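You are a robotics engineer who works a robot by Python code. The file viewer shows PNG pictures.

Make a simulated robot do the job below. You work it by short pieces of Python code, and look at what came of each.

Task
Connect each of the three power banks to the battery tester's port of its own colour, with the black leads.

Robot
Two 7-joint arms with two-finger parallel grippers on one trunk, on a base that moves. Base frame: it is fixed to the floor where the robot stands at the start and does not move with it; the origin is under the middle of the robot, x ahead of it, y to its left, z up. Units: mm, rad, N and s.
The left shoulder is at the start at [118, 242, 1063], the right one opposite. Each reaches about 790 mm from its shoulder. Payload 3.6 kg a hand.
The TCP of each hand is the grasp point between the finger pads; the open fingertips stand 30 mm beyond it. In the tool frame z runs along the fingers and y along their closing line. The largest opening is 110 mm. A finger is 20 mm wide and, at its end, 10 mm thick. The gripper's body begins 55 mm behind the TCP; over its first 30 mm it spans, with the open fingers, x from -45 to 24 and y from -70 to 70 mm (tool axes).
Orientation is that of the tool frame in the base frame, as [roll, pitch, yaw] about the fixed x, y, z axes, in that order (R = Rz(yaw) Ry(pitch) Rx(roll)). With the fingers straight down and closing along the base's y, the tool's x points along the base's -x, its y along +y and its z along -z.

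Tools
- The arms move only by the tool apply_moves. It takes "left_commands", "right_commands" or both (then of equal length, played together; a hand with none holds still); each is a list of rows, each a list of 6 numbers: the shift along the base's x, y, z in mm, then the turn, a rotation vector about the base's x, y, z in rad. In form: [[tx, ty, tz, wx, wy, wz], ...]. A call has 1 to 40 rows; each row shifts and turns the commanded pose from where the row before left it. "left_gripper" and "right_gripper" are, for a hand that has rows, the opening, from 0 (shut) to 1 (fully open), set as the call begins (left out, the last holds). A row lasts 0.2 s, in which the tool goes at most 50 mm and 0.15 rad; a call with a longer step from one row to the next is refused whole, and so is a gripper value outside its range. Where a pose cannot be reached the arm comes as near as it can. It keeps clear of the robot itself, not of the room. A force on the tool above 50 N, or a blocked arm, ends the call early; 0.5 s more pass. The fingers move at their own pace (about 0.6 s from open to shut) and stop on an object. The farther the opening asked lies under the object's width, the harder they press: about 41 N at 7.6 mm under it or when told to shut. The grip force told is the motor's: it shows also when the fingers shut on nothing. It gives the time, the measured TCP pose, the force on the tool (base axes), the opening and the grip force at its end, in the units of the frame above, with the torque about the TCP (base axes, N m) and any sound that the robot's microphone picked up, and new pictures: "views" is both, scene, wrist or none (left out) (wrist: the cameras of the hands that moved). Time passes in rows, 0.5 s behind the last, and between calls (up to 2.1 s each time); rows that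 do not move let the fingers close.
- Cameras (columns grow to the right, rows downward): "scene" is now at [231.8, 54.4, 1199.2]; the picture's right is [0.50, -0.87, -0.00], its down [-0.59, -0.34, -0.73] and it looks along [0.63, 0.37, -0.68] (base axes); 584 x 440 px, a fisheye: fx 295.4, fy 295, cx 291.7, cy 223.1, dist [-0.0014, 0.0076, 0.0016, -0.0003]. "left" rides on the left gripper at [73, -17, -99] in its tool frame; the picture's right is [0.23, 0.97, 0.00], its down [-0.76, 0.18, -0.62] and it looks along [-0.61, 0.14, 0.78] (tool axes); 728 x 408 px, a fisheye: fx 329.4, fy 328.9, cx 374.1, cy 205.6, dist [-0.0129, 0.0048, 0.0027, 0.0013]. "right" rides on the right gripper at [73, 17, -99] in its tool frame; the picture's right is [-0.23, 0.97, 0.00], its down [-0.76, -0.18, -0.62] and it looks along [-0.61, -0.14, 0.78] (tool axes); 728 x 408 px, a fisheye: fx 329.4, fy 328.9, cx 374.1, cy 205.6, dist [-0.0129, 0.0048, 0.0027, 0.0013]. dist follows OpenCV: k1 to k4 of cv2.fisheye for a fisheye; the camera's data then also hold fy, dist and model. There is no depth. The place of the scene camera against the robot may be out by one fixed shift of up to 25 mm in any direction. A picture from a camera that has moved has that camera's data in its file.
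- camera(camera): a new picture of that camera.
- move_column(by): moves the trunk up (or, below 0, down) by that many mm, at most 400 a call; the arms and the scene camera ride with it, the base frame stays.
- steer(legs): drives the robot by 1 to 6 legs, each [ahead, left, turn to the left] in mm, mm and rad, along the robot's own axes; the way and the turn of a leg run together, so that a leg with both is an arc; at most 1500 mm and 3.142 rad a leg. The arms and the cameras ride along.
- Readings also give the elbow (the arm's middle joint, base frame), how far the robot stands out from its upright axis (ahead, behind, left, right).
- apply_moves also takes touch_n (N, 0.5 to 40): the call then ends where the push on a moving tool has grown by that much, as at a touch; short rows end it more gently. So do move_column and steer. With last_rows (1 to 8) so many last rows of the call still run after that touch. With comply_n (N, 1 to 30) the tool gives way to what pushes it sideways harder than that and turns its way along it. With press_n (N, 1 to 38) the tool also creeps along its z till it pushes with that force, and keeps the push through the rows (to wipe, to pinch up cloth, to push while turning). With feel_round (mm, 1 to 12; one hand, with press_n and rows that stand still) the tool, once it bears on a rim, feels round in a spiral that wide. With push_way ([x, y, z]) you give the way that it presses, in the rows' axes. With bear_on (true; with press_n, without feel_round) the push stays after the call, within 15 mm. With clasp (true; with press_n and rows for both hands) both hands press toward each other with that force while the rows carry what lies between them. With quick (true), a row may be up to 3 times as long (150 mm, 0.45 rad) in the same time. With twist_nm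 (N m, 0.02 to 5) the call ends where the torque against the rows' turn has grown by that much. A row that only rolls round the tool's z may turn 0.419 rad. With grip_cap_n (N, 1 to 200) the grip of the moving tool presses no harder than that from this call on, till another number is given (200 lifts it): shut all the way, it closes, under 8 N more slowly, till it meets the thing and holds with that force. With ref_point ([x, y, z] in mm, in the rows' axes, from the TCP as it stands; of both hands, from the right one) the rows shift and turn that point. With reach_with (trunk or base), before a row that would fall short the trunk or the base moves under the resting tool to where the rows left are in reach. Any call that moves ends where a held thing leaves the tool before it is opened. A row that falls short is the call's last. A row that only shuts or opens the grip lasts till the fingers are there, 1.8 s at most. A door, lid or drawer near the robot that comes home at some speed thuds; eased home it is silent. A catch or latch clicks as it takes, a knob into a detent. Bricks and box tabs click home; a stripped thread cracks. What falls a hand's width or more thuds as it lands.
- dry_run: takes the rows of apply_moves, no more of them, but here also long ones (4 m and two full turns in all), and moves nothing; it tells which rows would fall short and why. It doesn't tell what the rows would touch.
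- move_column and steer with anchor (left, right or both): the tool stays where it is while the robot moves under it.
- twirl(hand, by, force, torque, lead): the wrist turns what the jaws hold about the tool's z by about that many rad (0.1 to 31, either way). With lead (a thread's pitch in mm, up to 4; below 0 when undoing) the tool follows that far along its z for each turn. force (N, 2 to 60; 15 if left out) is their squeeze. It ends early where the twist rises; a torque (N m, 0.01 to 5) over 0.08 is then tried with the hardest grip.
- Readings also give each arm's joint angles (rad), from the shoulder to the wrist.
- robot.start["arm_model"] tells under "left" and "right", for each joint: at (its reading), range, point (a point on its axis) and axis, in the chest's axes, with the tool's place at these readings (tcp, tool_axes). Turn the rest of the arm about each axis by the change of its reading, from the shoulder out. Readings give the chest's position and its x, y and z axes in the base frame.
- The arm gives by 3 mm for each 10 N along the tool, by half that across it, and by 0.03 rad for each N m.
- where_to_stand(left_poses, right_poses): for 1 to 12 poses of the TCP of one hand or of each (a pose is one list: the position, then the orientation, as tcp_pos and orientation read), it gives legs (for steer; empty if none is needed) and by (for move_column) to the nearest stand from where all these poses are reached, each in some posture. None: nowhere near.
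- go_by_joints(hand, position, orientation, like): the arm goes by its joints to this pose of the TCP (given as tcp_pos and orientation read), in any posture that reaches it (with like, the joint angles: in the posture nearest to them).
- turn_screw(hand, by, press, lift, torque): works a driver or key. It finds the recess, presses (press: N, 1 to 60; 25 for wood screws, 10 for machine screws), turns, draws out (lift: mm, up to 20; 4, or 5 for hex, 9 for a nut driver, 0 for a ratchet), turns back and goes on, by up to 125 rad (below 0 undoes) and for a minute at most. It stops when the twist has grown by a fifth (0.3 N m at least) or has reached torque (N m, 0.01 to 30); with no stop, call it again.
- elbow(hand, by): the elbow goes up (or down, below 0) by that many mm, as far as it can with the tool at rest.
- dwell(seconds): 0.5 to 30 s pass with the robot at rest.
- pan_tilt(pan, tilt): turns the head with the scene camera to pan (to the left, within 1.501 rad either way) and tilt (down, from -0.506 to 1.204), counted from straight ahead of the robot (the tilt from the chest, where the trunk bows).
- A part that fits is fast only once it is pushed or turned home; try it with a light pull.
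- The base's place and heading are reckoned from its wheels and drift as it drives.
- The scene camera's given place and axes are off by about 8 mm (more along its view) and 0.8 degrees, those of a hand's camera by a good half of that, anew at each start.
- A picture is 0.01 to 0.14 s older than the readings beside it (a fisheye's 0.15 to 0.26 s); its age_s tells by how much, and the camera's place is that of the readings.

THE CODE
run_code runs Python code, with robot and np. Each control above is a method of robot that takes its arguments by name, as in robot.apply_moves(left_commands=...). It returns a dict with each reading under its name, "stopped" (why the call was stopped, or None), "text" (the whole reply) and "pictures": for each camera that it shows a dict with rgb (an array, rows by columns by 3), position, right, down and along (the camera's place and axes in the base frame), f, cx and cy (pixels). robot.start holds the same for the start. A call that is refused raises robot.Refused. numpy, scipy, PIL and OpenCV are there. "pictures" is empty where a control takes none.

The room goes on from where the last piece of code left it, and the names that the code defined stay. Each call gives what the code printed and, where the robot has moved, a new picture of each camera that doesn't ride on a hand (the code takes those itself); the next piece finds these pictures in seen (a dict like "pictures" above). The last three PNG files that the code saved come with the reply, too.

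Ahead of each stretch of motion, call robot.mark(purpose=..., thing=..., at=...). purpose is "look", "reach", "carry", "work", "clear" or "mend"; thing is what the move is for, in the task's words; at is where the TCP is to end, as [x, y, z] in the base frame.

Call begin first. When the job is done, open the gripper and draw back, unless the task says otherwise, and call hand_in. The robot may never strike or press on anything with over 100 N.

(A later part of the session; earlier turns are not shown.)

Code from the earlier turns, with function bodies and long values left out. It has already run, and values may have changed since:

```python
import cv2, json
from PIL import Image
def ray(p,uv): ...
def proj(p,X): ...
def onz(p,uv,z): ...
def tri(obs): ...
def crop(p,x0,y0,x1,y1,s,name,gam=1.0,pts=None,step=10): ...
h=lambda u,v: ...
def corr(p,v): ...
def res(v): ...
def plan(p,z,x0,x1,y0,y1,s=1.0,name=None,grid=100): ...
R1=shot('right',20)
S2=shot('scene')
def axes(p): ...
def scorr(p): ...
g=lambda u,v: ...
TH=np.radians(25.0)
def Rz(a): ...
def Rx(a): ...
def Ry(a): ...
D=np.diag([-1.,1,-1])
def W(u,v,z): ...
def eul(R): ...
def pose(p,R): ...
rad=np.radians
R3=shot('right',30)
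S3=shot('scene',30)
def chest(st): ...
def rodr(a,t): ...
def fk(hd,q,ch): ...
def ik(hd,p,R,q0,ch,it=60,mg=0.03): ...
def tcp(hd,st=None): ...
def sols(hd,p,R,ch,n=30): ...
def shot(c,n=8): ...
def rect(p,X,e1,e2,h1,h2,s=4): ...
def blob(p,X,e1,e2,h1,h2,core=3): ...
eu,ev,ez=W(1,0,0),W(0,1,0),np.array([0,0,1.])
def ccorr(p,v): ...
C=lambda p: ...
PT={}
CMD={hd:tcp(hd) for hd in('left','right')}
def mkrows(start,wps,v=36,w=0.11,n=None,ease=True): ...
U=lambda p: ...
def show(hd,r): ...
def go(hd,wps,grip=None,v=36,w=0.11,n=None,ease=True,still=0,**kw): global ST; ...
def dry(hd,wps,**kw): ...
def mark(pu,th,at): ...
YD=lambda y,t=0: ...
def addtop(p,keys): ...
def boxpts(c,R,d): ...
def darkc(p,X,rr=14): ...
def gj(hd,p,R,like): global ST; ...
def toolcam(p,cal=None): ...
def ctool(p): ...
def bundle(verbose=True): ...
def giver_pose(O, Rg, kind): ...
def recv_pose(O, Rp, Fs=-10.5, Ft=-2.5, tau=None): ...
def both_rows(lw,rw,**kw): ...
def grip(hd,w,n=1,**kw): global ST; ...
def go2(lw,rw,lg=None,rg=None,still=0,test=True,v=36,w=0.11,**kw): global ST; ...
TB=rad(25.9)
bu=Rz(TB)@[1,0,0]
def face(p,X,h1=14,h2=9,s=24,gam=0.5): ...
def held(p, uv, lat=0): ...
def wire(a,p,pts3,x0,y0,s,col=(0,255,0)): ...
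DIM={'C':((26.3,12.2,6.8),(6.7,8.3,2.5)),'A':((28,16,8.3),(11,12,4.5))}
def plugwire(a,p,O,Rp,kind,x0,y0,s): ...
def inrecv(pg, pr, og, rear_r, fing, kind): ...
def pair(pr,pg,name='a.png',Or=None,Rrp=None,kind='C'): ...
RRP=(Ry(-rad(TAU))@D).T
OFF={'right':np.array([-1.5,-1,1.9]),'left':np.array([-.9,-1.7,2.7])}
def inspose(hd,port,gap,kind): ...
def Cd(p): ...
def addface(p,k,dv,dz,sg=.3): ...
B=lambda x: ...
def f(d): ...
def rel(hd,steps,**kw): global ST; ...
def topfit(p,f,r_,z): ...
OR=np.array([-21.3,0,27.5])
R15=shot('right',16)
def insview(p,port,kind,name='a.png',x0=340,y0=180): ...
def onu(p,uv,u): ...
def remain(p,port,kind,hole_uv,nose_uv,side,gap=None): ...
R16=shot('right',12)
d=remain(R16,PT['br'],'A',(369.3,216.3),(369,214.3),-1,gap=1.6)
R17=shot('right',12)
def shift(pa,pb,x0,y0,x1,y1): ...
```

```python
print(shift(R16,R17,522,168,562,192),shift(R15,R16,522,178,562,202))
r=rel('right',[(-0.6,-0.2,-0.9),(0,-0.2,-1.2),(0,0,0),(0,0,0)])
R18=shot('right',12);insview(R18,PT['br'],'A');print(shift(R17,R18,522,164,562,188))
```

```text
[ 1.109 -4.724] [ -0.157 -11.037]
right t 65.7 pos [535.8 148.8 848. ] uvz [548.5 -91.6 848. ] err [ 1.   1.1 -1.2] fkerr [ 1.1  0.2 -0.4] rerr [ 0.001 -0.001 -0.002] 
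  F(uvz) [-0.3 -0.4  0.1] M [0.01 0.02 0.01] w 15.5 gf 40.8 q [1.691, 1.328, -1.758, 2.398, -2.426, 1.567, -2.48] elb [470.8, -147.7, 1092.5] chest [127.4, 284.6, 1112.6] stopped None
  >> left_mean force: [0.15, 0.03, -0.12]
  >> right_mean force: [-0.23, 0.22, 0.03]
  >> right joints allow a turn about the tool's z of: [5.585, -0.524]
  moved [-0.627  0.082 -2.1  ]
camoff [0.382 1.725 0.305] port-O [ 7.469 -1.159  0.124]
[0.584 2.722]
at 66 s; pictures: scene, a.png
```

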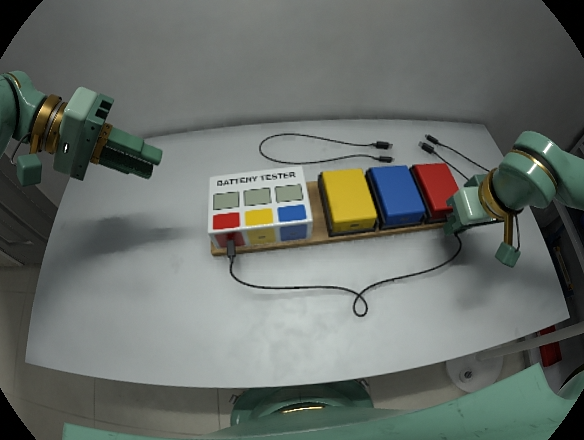

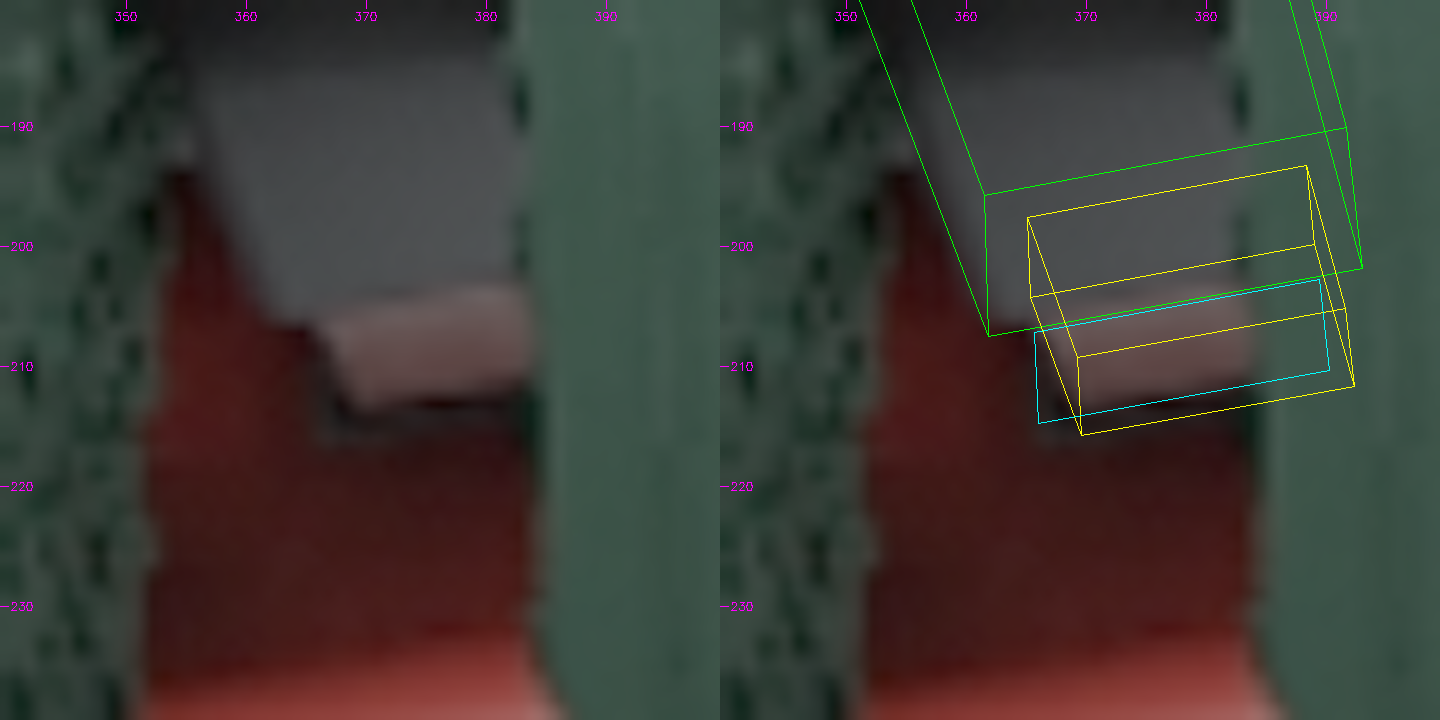

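```python
r=rel('right',[(0.5,-0.35,-0.3),(1.3,0,0),(1.3,0,0),(1.2,0,0),(0,0,0),(0,0,0)])
R19=shot('right',12);insview(R19,PT['br'],'A');print(shift(R18,R19,522,164,562,190))
```

```text
right t 67.0 pos [538.2 149.3 848.5] uvz [550.9 -92.1 848.5] err [-0.6 -0.  -0.4] fkerr [-1.1  0.4  0.8] rerr [-0.     0.002 -0.   ] 
  F(uvz) [-6.8 -0.5  1.8] M [0.02 0.04 0.02] w 15.5 gf 40.8 q [1.693, 1.319, -1.756, 2.384, -2.416, 1.569, -2.491] elb [468.2, -146.8, 1092.8] chest [126.4, 285.0, 1113.3] stopped None
  >> left_mean force: [-0.05, 0.5, -0.05]
  >> right_mean force: [-5.98, -3.09, 2.29]
  >> right joints allow a turn about the tool's z of: [5.934, -0.524]
  moved [ 2.377 -0.599  0.5  ]
camoff [-1.419  0.297  0.762] port-O [ 5.559 -0.33   0.128]
[ 1.293 -3.127]
at 67 s; pictures: scene, a.png
```

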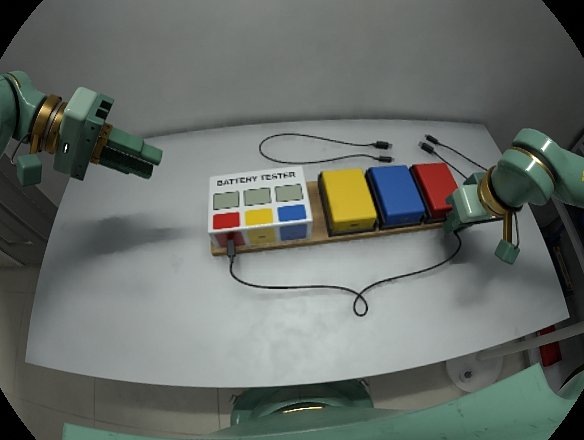

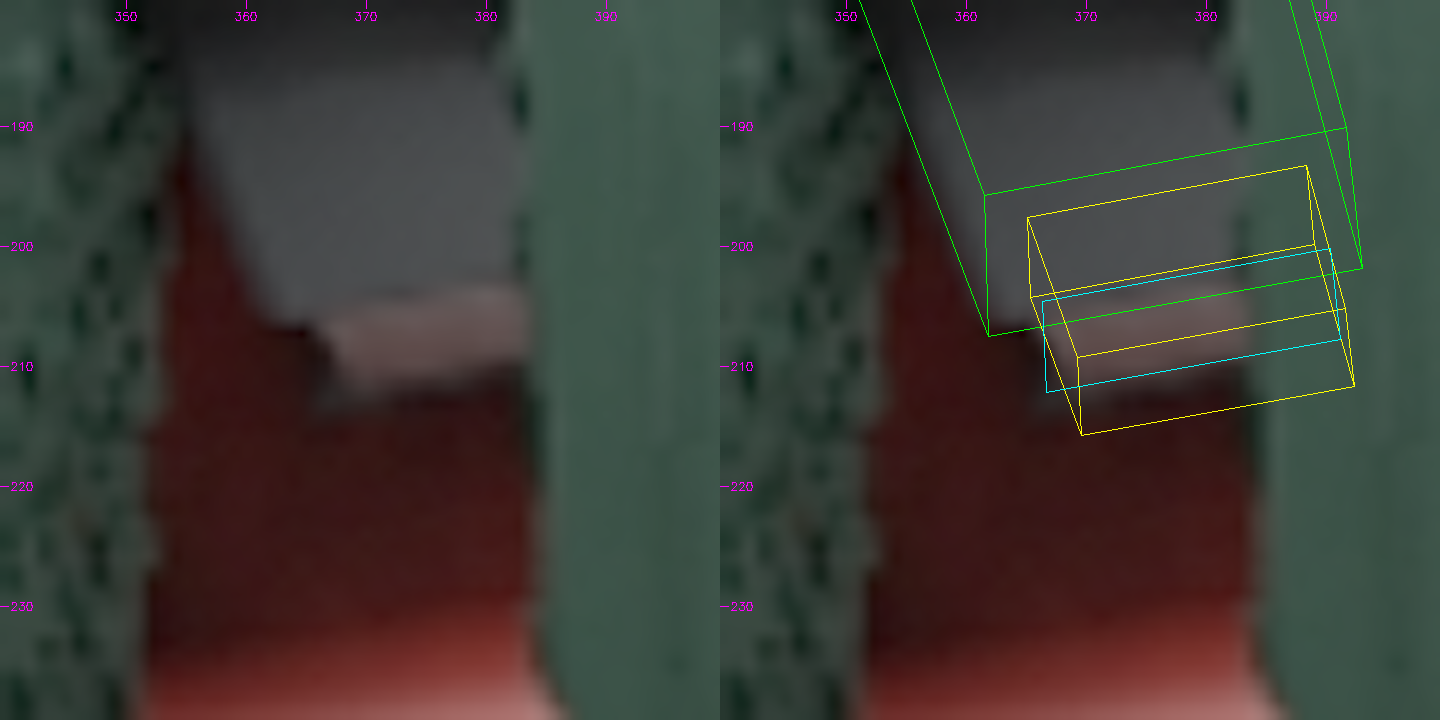

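```python
r=rel('right',[(1,0,0.5)]+[(1.5,0,0)]*6+[(0,0,0)]*2,touch_n=16)
R20=shot('right',12);insview(R20,PT['br'],'A');print(shift(R19,R20,522,160,562,186))
```

```text
right t 69.0 pos [543.9 151.9 849.6] uvz [557.1 -92.2 849.6] err [-3.9 -1.8  0.2] fkerr [-4.  -1.4  0.7] rerr [-0.006  0.01  -0.004] 
  F(uvz) [-11.9  -1.1   0. ] M [-0.04  0.26 -0.08] w 15.5 gf 40.9 q [1.696, 1.3, -1.749, 2.353, -2.396, 1.576, -2.505] elb [474.2, -141.2, 1094.1] chest [126.1, 284.7, 1113.4] stopped None
  >> left_mean force: [-0.09, 0.11, 0.07]
  >> right_mean force: [-10.44, -6.06, 0.57]
  >> right joints allow a turn about the tool's z of: [5.934, -0.524]
  >> heard: snap
  moved [ 6.263 -0.151  1.1  ]
camoff [-4.266 -2.648  0.562] port-O [-0.351  1.222  0.092]
[ 2.515 -9.142]
at 69 s; pictures: scene, a.png
```

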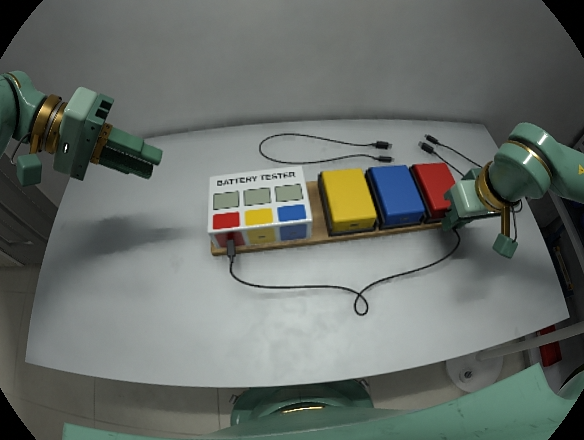

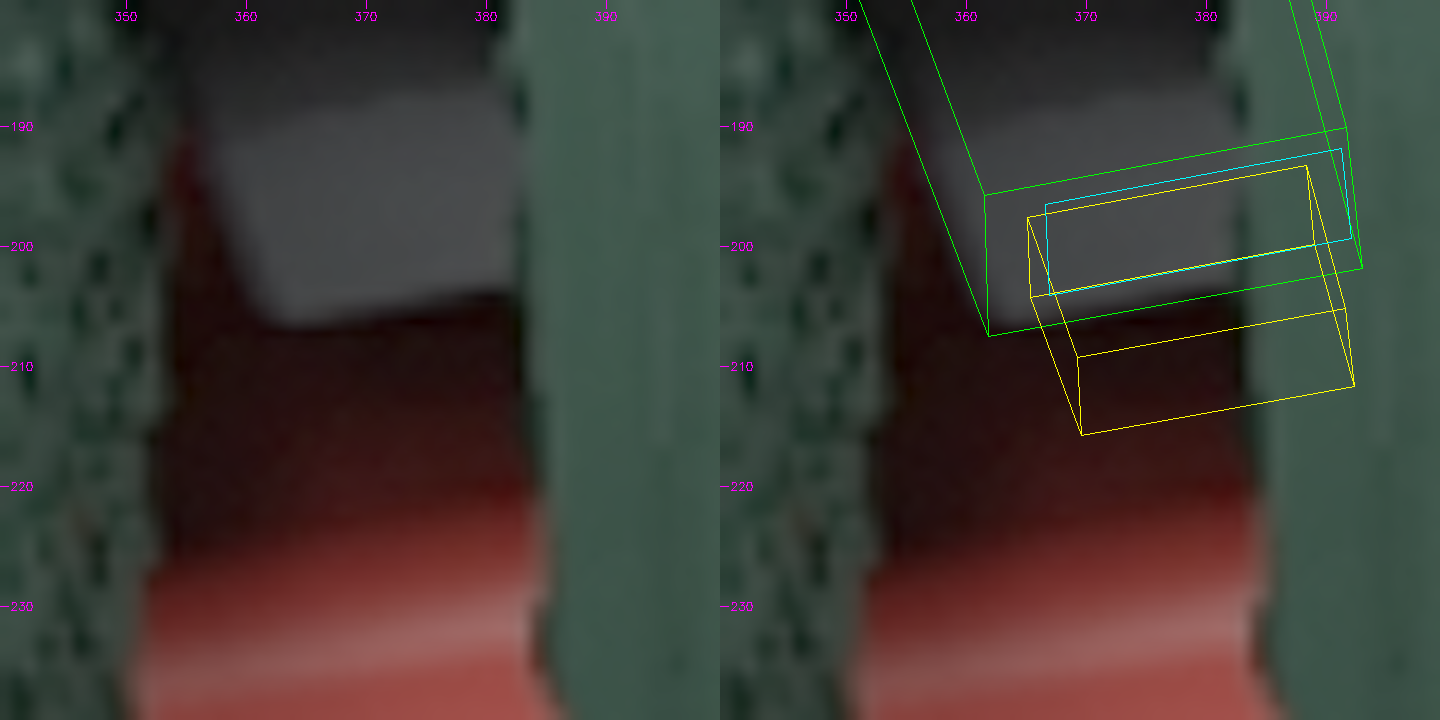

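```python
DIM['A']=((26.3,15.7,8),(7.7,12,4.5))
r=rel('right',[(1.5,0,0),(0,0,0)])
R21=shot('right');print(shift(R20,R21,524,152,566,178))
mark('work','big plug in the red power bank, light pull',CMD['right'][0]-bu*7)
Fu=-B(r['right_contact_force'])[0];back=(Fu+3.5)/2.7
r=rel('right',[(-back*.4,0,0),(-back*.35,0,0),(-back*.25,0,0),(0,0,0),(0,0,0)])
R22=shot('right');insview(R22,PT['br'],'A');print(shift(R21,R22,524,152,566,178))
```

```text
right t 69.5 pos [544.  151.9 849.6] uvz [557.2 -92.2 849.6] err [-5.2 -2.4  0.2] fkerr [-4.9 -3.2  0.2] rerr [-0.006  0.013 -0.004] 
  F(uvz) [-16.4  -2.1   3.2] M [-0.08  0.27 -0.04] w 15.5 gf 40.9 q [1.695, 1.297, -1.749, 2.347, -2.393, 1.576, -2.508] elb [474.2, -141.2, 1094.1] chest [125.5, 283.4, 1113.3] stopped None
  >> right joints allow a turn about the tool's z of: [5.934, -0.524]
  moved [ 0.09  -0.044  0.   ]
[-0.014 -0.045]
right t 70.6 pos [543.6 151.8 849.1] uvz [556.8 -92.2 849.1] err [ 1.1  0.7 -0.3] fkerr [ 1.   1.3 -0.4] rerr [-0.    -0.003 -0.005] 
  F(uvz) [-1.9 -1.4  1.4] M [-0.08  0.05 -0.05] w 15.5 gf 41.2 q [1.689, 1.309, -1.749, 2.367, -2.416, 1.569, -2.492] elb [471.8, -141.8, 1090.8] chest [127.2, 285.8, 1113.2] stopped None
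  >> left_mean force: [-0.36, 0.42, -0.01]
  >> right_mean force: [-0.21, -2.67, 0.86]
  >> right joints allow a turn about the tool's z of: [5.934, -0.524]
  moved [-0.404  0.085 -0.5  ]
camoff [-0.291 -0.618  0.295] port-O [ 0.725  1.158 -0.018]
[0.062 0.307]
at 71 s; pictures: scene, a.png
```

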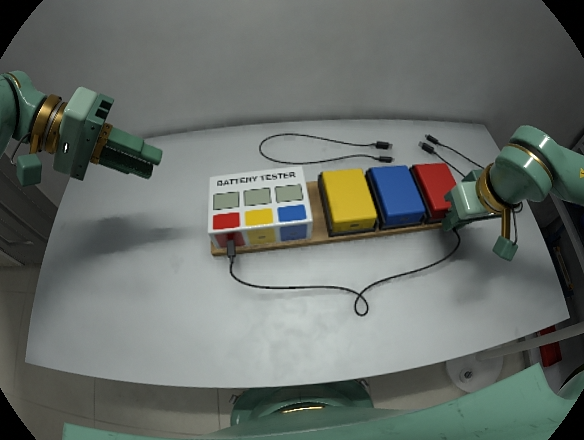

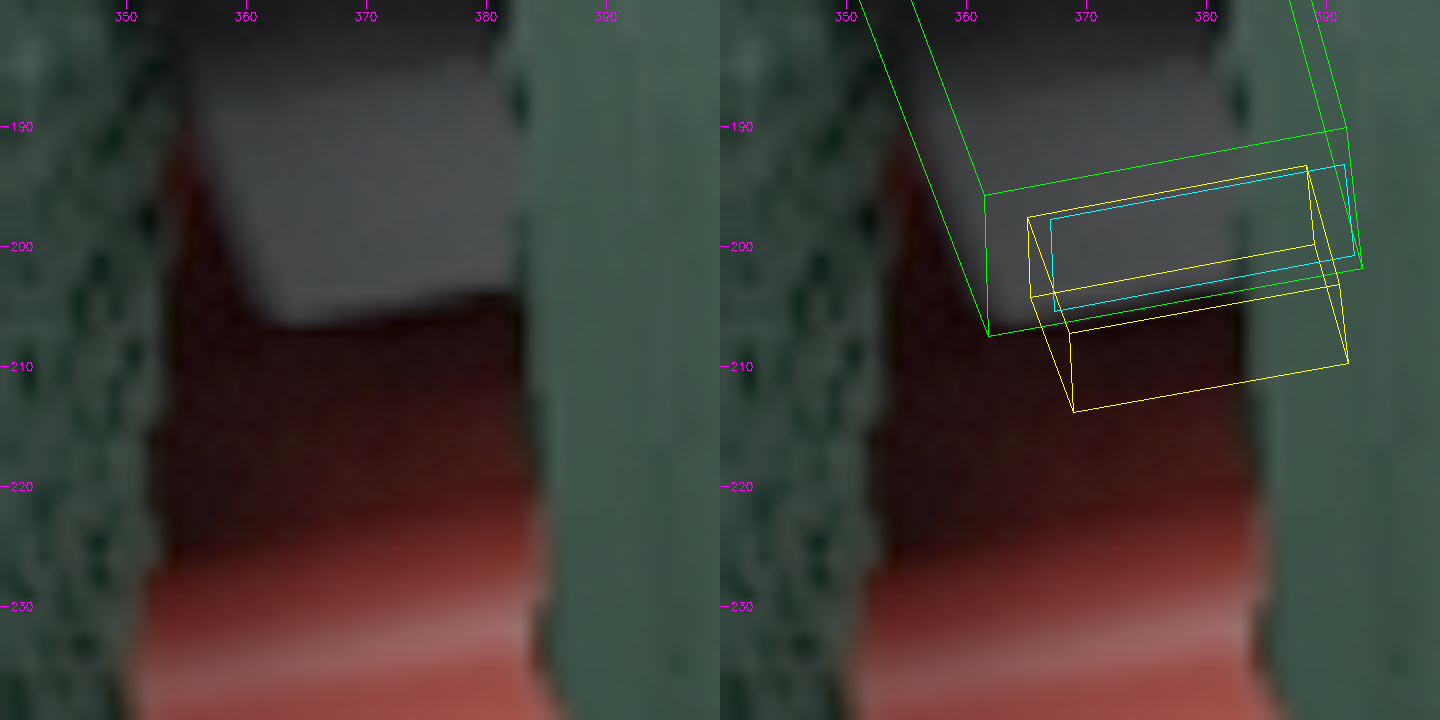

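```python
r=rel('right',[(-1.3,0,0),(-1.0,0,0),(0,0,0),(0,0,0)])
R23=shot('right');insview(R23,PT['br'],'A');print(shift(R22,R23,524,152,566,178))
e=[onz(C(S3),g(*uv),783) for uv in[(172,350),(500,285),(900,267),(1188,284)]];print(e)
dd=e[-1]-e[0];nw=np.array([-dd[1],dd[0],0]);nw/=np.linalg.norm(nw);print(nw,[x@nw for x in e])
print('wall',[onz(C(R1),h(*uv),0)@nw for uv in[(810,380),(880,335),(960,293)]], onz(C(S2),g(878,405),0)@nw)
print({k:round(PT[k]@nw) for k in('A2','C2','A3','C3','A1f')})
for k,f_,r_,z in[('A2',(446,235.2),(464.3,235),798.5),('C2',(447.2,212.4),(466.3,212.2),794.8),('A3',(385.3,245.3),(369.8,238.5),798.5),('C3',(371.5,259),(356.5,253),794.8)]:
    F,R_=onz(Cd(R3),f_,z),onz(Cd(R3),r_,z);d=F-R_;print(k,F,np.linalg.norm(d),np.degrees(np.arctan2(d[1],d[0])))
for v_ in(87,-2):
    rp=recv_pose(W(562,v_,826),Rz(TB));print(robot.dry_run(**both_rows([(rp[0]+ez*60,rp[1]),rp],[(W(700,-200,950),YD(0))]))['text'])
```

```text
right t 71.5 pos [543.3 152.  848.2] uvz [556.6 -91.8 848.2] err [ 2.8  1.9 -1.2] fkerr [ 2.   2.2 -0.3] rerr [ 0.003 -0.005 -0.001] 
  F(uvz) [ 4.1 -0.2 -0.2] M [-0.02 -0.08 -0.03] w 15.5 gf 41.2 q [1.688, 1.314, -1.749, 2.375, -2.421, 1.566, -2.489] elb [470.5, -143.6, 1091.3] chest [127.6, 286.1, 1113.1] stopped None
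  >> left_mean force: [0.06, 0.01, 0.02]
  >> right_mean force: [4.42, 1.29, -0.01]
  >> right joints allow a turn about the tool's z of: [5.934, -0.524]
  moved [-0.183  0.311 -0.9  ]
camoff [1.636 2.341 0.462] port-O [-0.098 -0.72  -0.293]
[-1.341  1.722]
[array([ 516.902, 1040.303,  783.   ]), array([671.278, 691.71 , 783.   ]), array([809.75 , 348.127, 783.   ]), array([949.128,  25.416, 783.   ])]
[0.92  0.392 0.   ] [np.float64(883.1920099758689), np.float64(888.6344638270155), np.float64(881.4072500158362), np.float64(883.192009975869)]
wall [np.float64(899.0446233642781), np.float64(888.123896557823), np.float64(895.8073666421196)] 898.6907700701066
{'A2': 787, 'C2': 747, 'A3': 778, 'C3': 807, 'A1f': 814}
A2 [726.911 289.549 798.5  ] 26.960226028590075 -78.16685517756403
C2 [690.05  277.851 794.8  ] 26.73690740207613 -77.24726987951996
A3 [763.243 210.884 798.5  ] 25.70726542803501 70.51336026258888
C3 [799.584 198.957 794.8  ] 25.552306162501683 71.43996477292657
every row is in reach
left hand would fall short: row 11, 12, 13, 14, 15 (row 11: joint 2 at its end (1 is at the shoulder); short by 4.0 mm and 0.0 rad; no clear posture reaches the last pose from here; it does with the base -71.0 mm ahead and -71.0 to the left; it does with the tool turned by [-0.227, -0.105, -0.052] rad about the base axes; with reach_with the robot looks for a place from which the rows are in reach)
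at 72 s; pictures: scene, a.png
```

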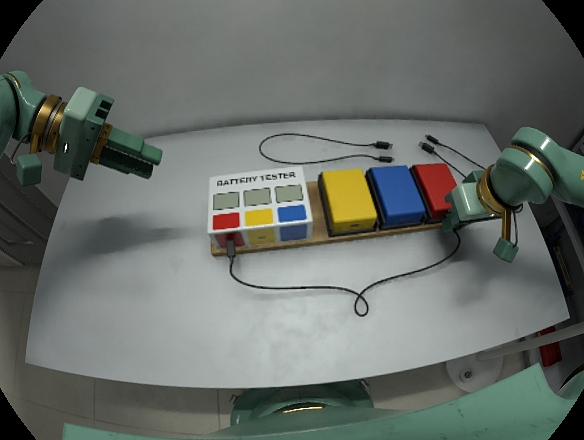

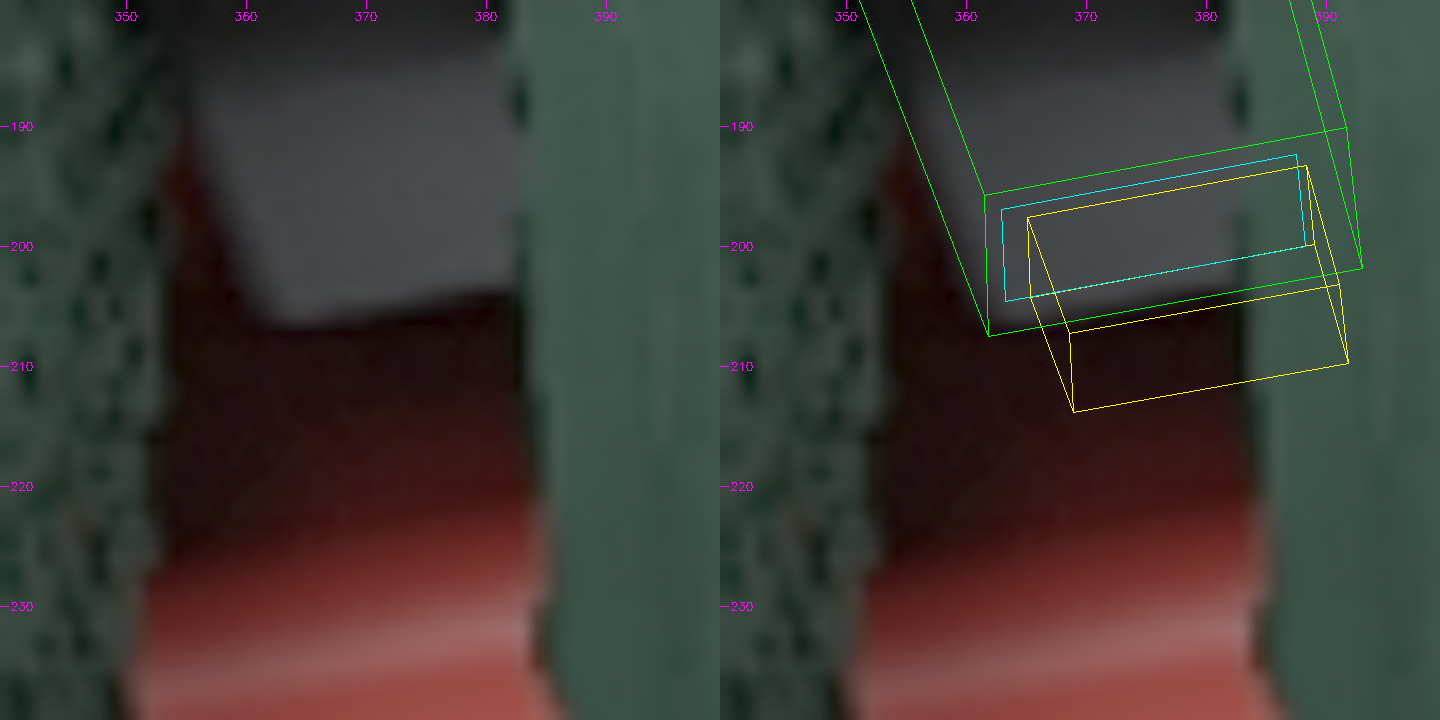

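```python
mark('clear','big plug in the red power bank',CMD['right'][0]+ez*60)
grip('right',32)
yw=-78;fw=Rz(rad(yw))@[1,0,0];F=np.array([726.9,289.5,798.5]);pp=F-fw*38;pp[2]=866
mark('reach','big plug of the middle black lead',pp)
pr_,Rr=CMD['right']
wp=[(pr_+ez*50,Rr),(W(660,-50,925),YD(-25,4)),(pp+ez*30-eu*15,YD(-70)),(pp,YD(yw))]
def goc(hd,wps,**kw):
    t=robot.dry_run(**{hd+'_commands':mkrows(CMD[hd],wps,v=kw.get('v',36),w=kw.get('w',.11))})['text']
    if 'every row' not in t:print(t);raise RuntimeError('short')
    return go(hd,wps,**kw)
goc('right',wp,grip=46,w=.125)
R24=shot('right');crop(R24,280,60,480,240,6,'a.png',0.6,pts=[proj(C(R24),F)]);crop(R24,0,0,728,408,2,'b.png',0.7,step=50)
```

```text
right t 72.2 pos [541.  151.5 848.5] uvz [554.3 -91.3 848.5] err [ 0.5  1.4 -0.9] fkerr [-0.2  1.9  0.3] rerr [ 0.003 -0.005 -0.001] 
  F(uvz) [-0.5 -1.   0.3] M [-0.03 -0.01  0.01] w 31.7 gf 0.0 q [1.688, 1.316, -1.749, 2.381, -2.421, 1.567, -2.489] elb [469.2, -143.7, 1091.6] chest [127.2, 285.9, 1113.2] stopped None
  >> left_mean force: [-0.12, 0.09, 0.14]
  >> right_mean force: [1.54, 0.73, -1.18]
  >> right joints allow a turn about the tool's z of: [5.934, -0.524]
Traceback (most recent call last):
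  File "code56", line 12, in <module>
    goc('right',wp,grip=46,w=.125)
    ~~~^^^^^^^^^^^^^^^^^^^^^^^^^^^
  File "code56", line 11, in goc
    return go(hd,wps,**kw)
  File "code11", line 29, in go
    r=robot.apply_moves(**a,**kw);ST=r
Refused: row 7 steps farther than a row can; nothing moved
at 72 s; pictures: scene
```

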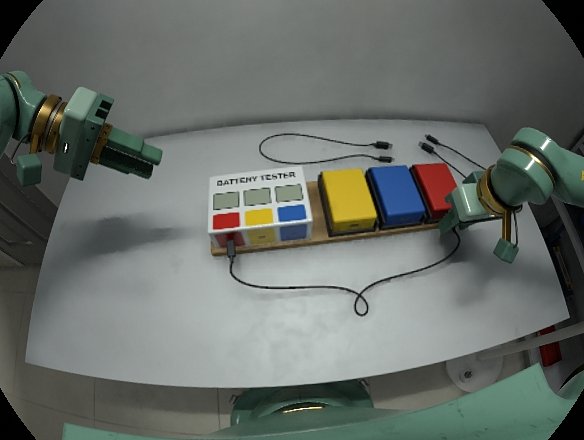

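```python
_mk=mkrows
def mkrows(start,wps,v=36,w=0.11,n=None,ease=True):
    rows=_mk(start,wps,v,w,n,ease)
    while n is None and (np.linalg.norm(np.array(rows)[:,:3],axis=1).max()>49 or np.linalg.norm(np.array(rows)[:,3:],axis=1).max()>.147):
        rows=_mk(start,wps,v,w,len(rows)+1,ease)
    return rows
goc('right',wp,grip=46,w=.12)
R24=shot('right');crop(R24,280,60,480,240,6,'a.png',0.6,pts=[proj(C(R24),F)]);crop(R24,0,0,728,408,2,'b.png',0.7,step=50)
```

```text
right t 76.6 pos [720.  328.3 865.7] uvz [791.3  -6.7 865.7] err [ 1.   1.6 -0.3] fkerr [ 0.9  2.  -0. ] rerr [-0.003 -0.001  0.001] 
  F(uvz) [0.1 0.4 0.5] M [-0.03  0.    0.01] w 45.9 gf 0.1 q [1.635, 0.494, -1.454, 1.136, -2.32, 1.883, -1.302] elb [558.2, 88.9, 1068.9] chest [127.2, 286.0, 1113.2] stopped None
  >> right joints allow a turn about the tool's z of: [4.538, -1.745]
at 77 s; pictures: scene, a.png, b.png
```

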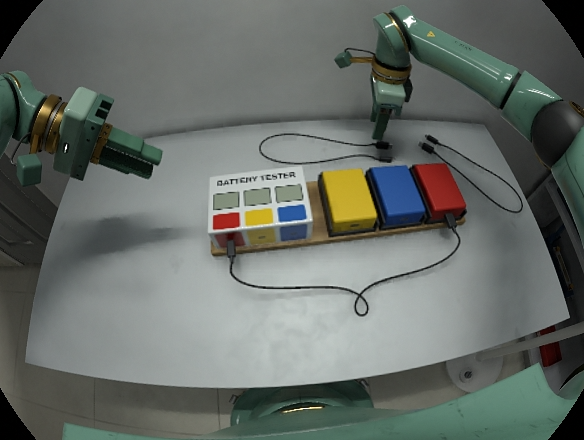

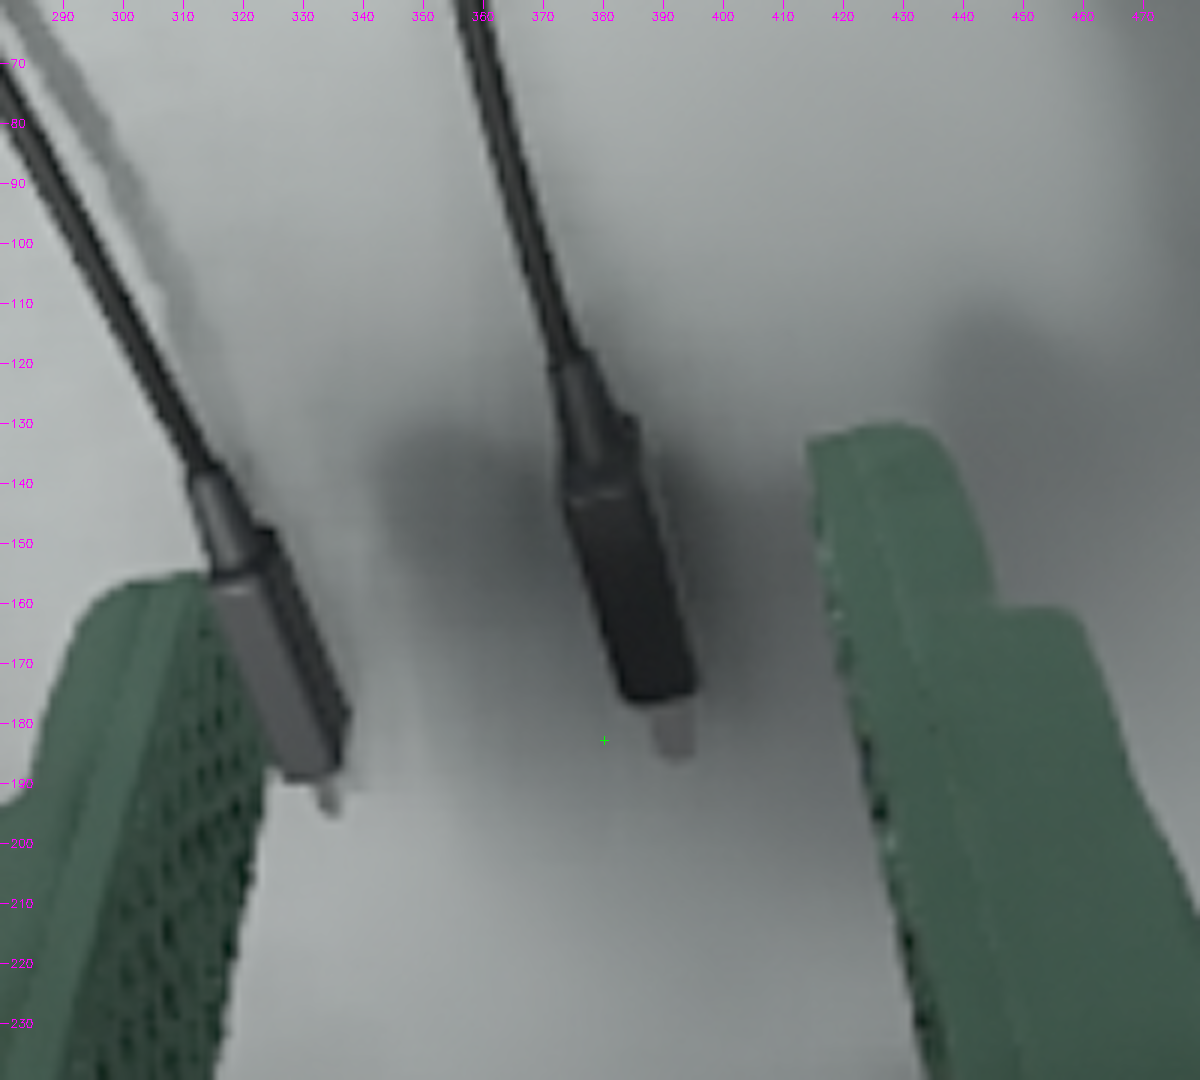

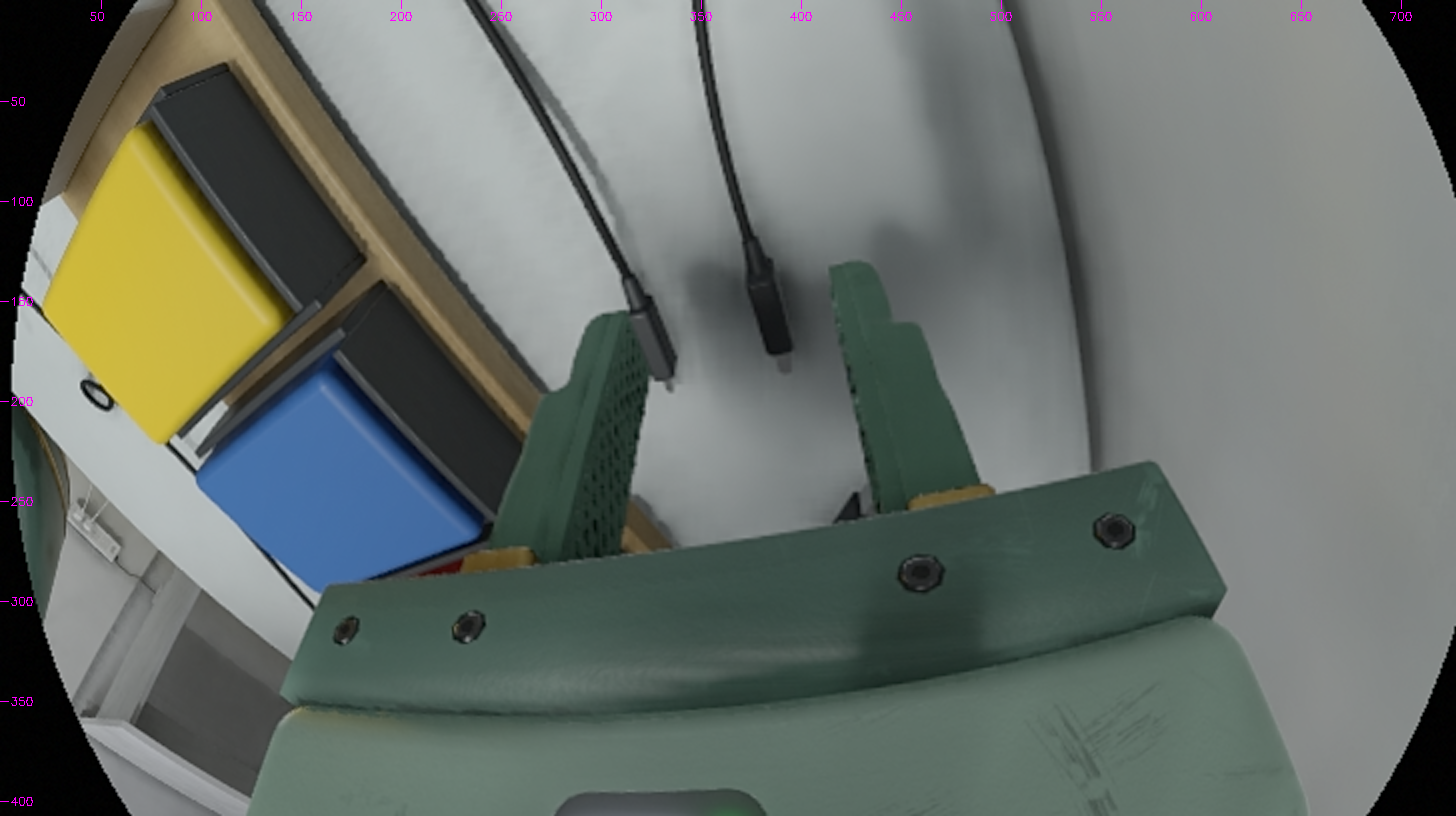

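```python
for a,b in[((446,235.2),(389,176.5)),((464.3,235),(378.8,140)),((447.2,212.4),(331.5,189.5)),((466.3,212.2),(318,156))]:print(tri([(Cd(R3),a),(C(R24),b)]))
for z in(798.5,795):
    topfit(R24,(389,176.5),(378.8,140),z);topfit(R24,(331.5,189.5),(318,156),z-4)
print([onz(C(R24),h(*uv),781)@nw for uv in[(1000,0),(1060,230),(1090,460)]])
```

```text
(array([731.964, 291.777, 793.737]), [0.83, 0.83])
(array([725.67 , 318.225, 794.283]), [0.67, 0.67])
(array([693.98 , 279.685, 790.403]), [0.65, 0.65])
(array([687.733, 305.976, 790.623]), [0.58, 0.58])
front [732.345 294.322 798.5  ] len 26.351349542488087 yaw -76.30591490746592 camoff [ 0.839  1.831 -0.429]
front [695.101 282.14  794.5  ] len 26.376418642572506 yaw -76.42798582715803 camoff [ 0.839  1.831 -0.429]
front [732.539 291.978 795.   ] len 26.894569364756716 yaw -76.30591490746573 camoff [ 0.839  1.831 -0.429]
front [694.541 279.605 791.   ] len 26.907639982207655 yaw -76.42798582715834 camoff [ 0.839  1.831 -0.429]
[np.float64(889.2556789725843), np.float64(889.9848473026153), np.float64(890.5299871718641)]
at 77 s; pictures: none, as the robot has not moved
```

```python
F,yw=topfit(R24,(389,176.5),(378.8,140),796.3)
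fw=Rz(rad(yw))@[1,0,0];OFF['right']=np.array([0.8,1.3,-0.3])
p=F+fw*2-OFF['right'];p[2]=813
mark('reach','big plug of the middle black lead',p)
goc('right',[(p+ez*22-fw*4,YD(yw)),(p,YD(yw))],grip=26,v=15)
R25=shot('right');crop(R25,310,70,430,210,6,'a.png',0.55);print(ctool(R25)[0]-CMD['right'][0])
```

```text
front [732.467 292.849 796.3  ] len 26.692802002199805 yaw -76.30591490746585 camoff [ 0.839  1.831 -0.429]
right t 78.2 pos [732.1 292.5 812.1] uvz [787.1 -44.3 812.1] err [-0.   2.9 -0.9] fkerr [0.4 3.8 0.4] rerr [-0.003 -0.001 -0.005] 
  F(uvz) [0.4 0.1 0.5] M [ 0.03  0.01 -0.01] w 25.8 gf 0.0 q [1.538, 0.55, -1.452, 1.107, -2.304, 1.761, -1.349] elb [553.4, 67.6, 1040.7] chest [127.3, 286.1, 1113.2] stopped None
  >> right joints allow a turn about the tool's z of: [4.538, -1.745]
[ 0.209  3.099 -0.564]
at 78 s; pictures: scene, a.png
```

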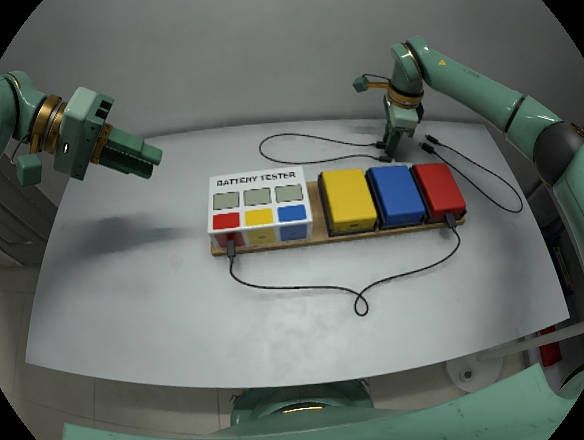

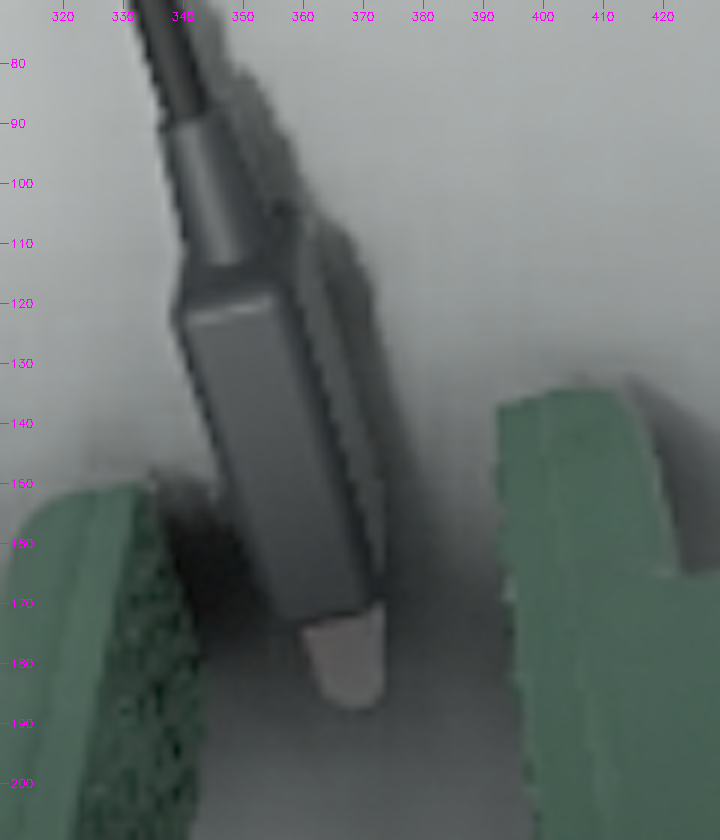

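```python
tc,Rt=ctool(R25)
Xs=[Rt.T@(onz(C(R25),uv,796.8)-tc) for uv in[(363.5,172.5),(347.3,119)]];print(Xs)
assert -0.5<Xs[0][0]<4
r=grip('right',0);assert 6.5<r['right_width']<10
R26=shot('right')
OG=np.array([Xs[0][0],0,Xs[0][2]+7.8])
def plan_hand(Oh,OG,Ft,yaw=TH):
    Rg=Rz(yaw)@Rx(rad(45))@D;Rp=Rz(yaw)@Rx(rad(-45))
    gp=(Oh-Rg@OG,Rg);rp=recv_pose(Oh,Rp,Fs=-(10-OG[0])-2.8,Ft=Ft)
    return gp,rp,(rp[0]-rp[1][:,2]*25,rp[1]),rp[1].T@(Oh-rp[0])
gp,rp,pre,WANT=plan_hand(W(625,125,940),OG,-4.5)
mark('carry','big plug of the middle black lead',gp[0])
pr_,Rr=CMD['right']
pl,Rl=CMD['left']
go2([(pre[0]+ev*110+ez*25,pre[1]),(pre[0]+ev*60+ez*22,pre[1])],[(pr_+ez*75+ev*15-eu*5,Rr),(W(715,40,945),Rz(rad(-35))@Rx(rad(15))@D),gp],lg=32,v=30,w=.115)
S7=shot('scene')
goc('left',[pre],v=25,still=1)
L22=shot('left');R27=shot('right')
pair(L22,R27,Or=WANT+[0,0,25],Rrp=RRP,kind='A');crop(S7,160,100,480,340,4.4,'b.png',0.8,step=50);print(WANT)
```

```text
[array([ 2.785, -0.735, 15.629]), array([28.579, -0.899, 15.532])]
right t 78.8 pos [733.1 292.9 813.5] uvz [788.2 -44.4 813.5] err [1.  3.3 0.5] fkerr [0.5 3.2 0.6] rerr [-0.003 -0.001 -0.005] 
  F(uvz) [-0.4  0.8  0. ] M [ 0.02 -0.02  0.01] w 7.9 gf 41.4 q [1.538, 0.552, -1.452, 1.11, -2.306, 1.761, -1.347] elb [553.4, 67.6, 1040.7] chest [127.3, 286.0, 1113.2] stopped None
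  >> left_mean force: [-0.16, -0.11, -0.29]
  >> right_mean force: [-0.12, 0.13, -0.14]
  >> right joints allow a turn about the tool's z of: [4.538, -1.745]
left t 83.5 pos [445.9 448.4 996. ] uvz [593.6 217.9 996. ] err [-1.4 -1.7  0.1] fkerr [-0.6 -1.2  1.4] rerr [-0.003 -0.005 -0.   ] 
  F(uvz) [ 0.1 -0.4 -0.6] M [-0.02 -0.    0.01] w 31.7 gf 0.1 q [1.37, 0.616, -1.025, 2.204, 1.754, -1.421, 1.932] elb [198.0, 763.0, 1010.4] chest [127.3, 285.8, 1113.2] stopped None
  >> left joints allow a turn about the tool's z of: [5.061, -1.047]
  >> right joints allow a turn about the tool's z of: [5.585, -0.524]
right t 83.5 pos [522.3 363.6 956.4] uvz [627.  108.8 956.4] err [-0.8  0.  -0.2] fkerr [0.8 0.5 1.3] rerr [-0.001 -0.002 -0.003] 
  F(uvz) [ 0.2  0.4 -0.6] M [ 0.   -0.01  0.01] w 7.8 gf 41.2 q [1.401, 0.885, -1.138, 2.012, -1.714, 1.292, -2.491] elb [531.8, -37.4, 1033.6] chest [127.3, 285.8, 1113.2] stopped None
  >> left joints allow a turn about the tool's z of: [5.061, -1.047]
  >> right joints allow a turn about the tool's z of: [5.585, -0.524]
left t 84.8 pos [470.6 395.  975.2] uvz [593.4 159.1 975.2] err [-2.  -0.7  1.3] fkerr [-1.7 -0.4  1.8] rerr [-0.003 -0.005 -0.   ] 
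  F(uvz) [ 0.4 -0.1 -0.1] M [-0.02 -0.02  0.04] w 31.7 gf 0.0 q [1.351, 0.429, -1.105, 2.121, 1.592, -1.431, 2.014] elb [241.2, 723.8, 993.4] chest [127.5, 286.0, 1112.8] stopped None
  >> left joints allow a turn about the tool's z of: [4.887, -0.873]
[-20.645   0.     27.308]
at 85 s; pictures: scene, a.png, b.png
```

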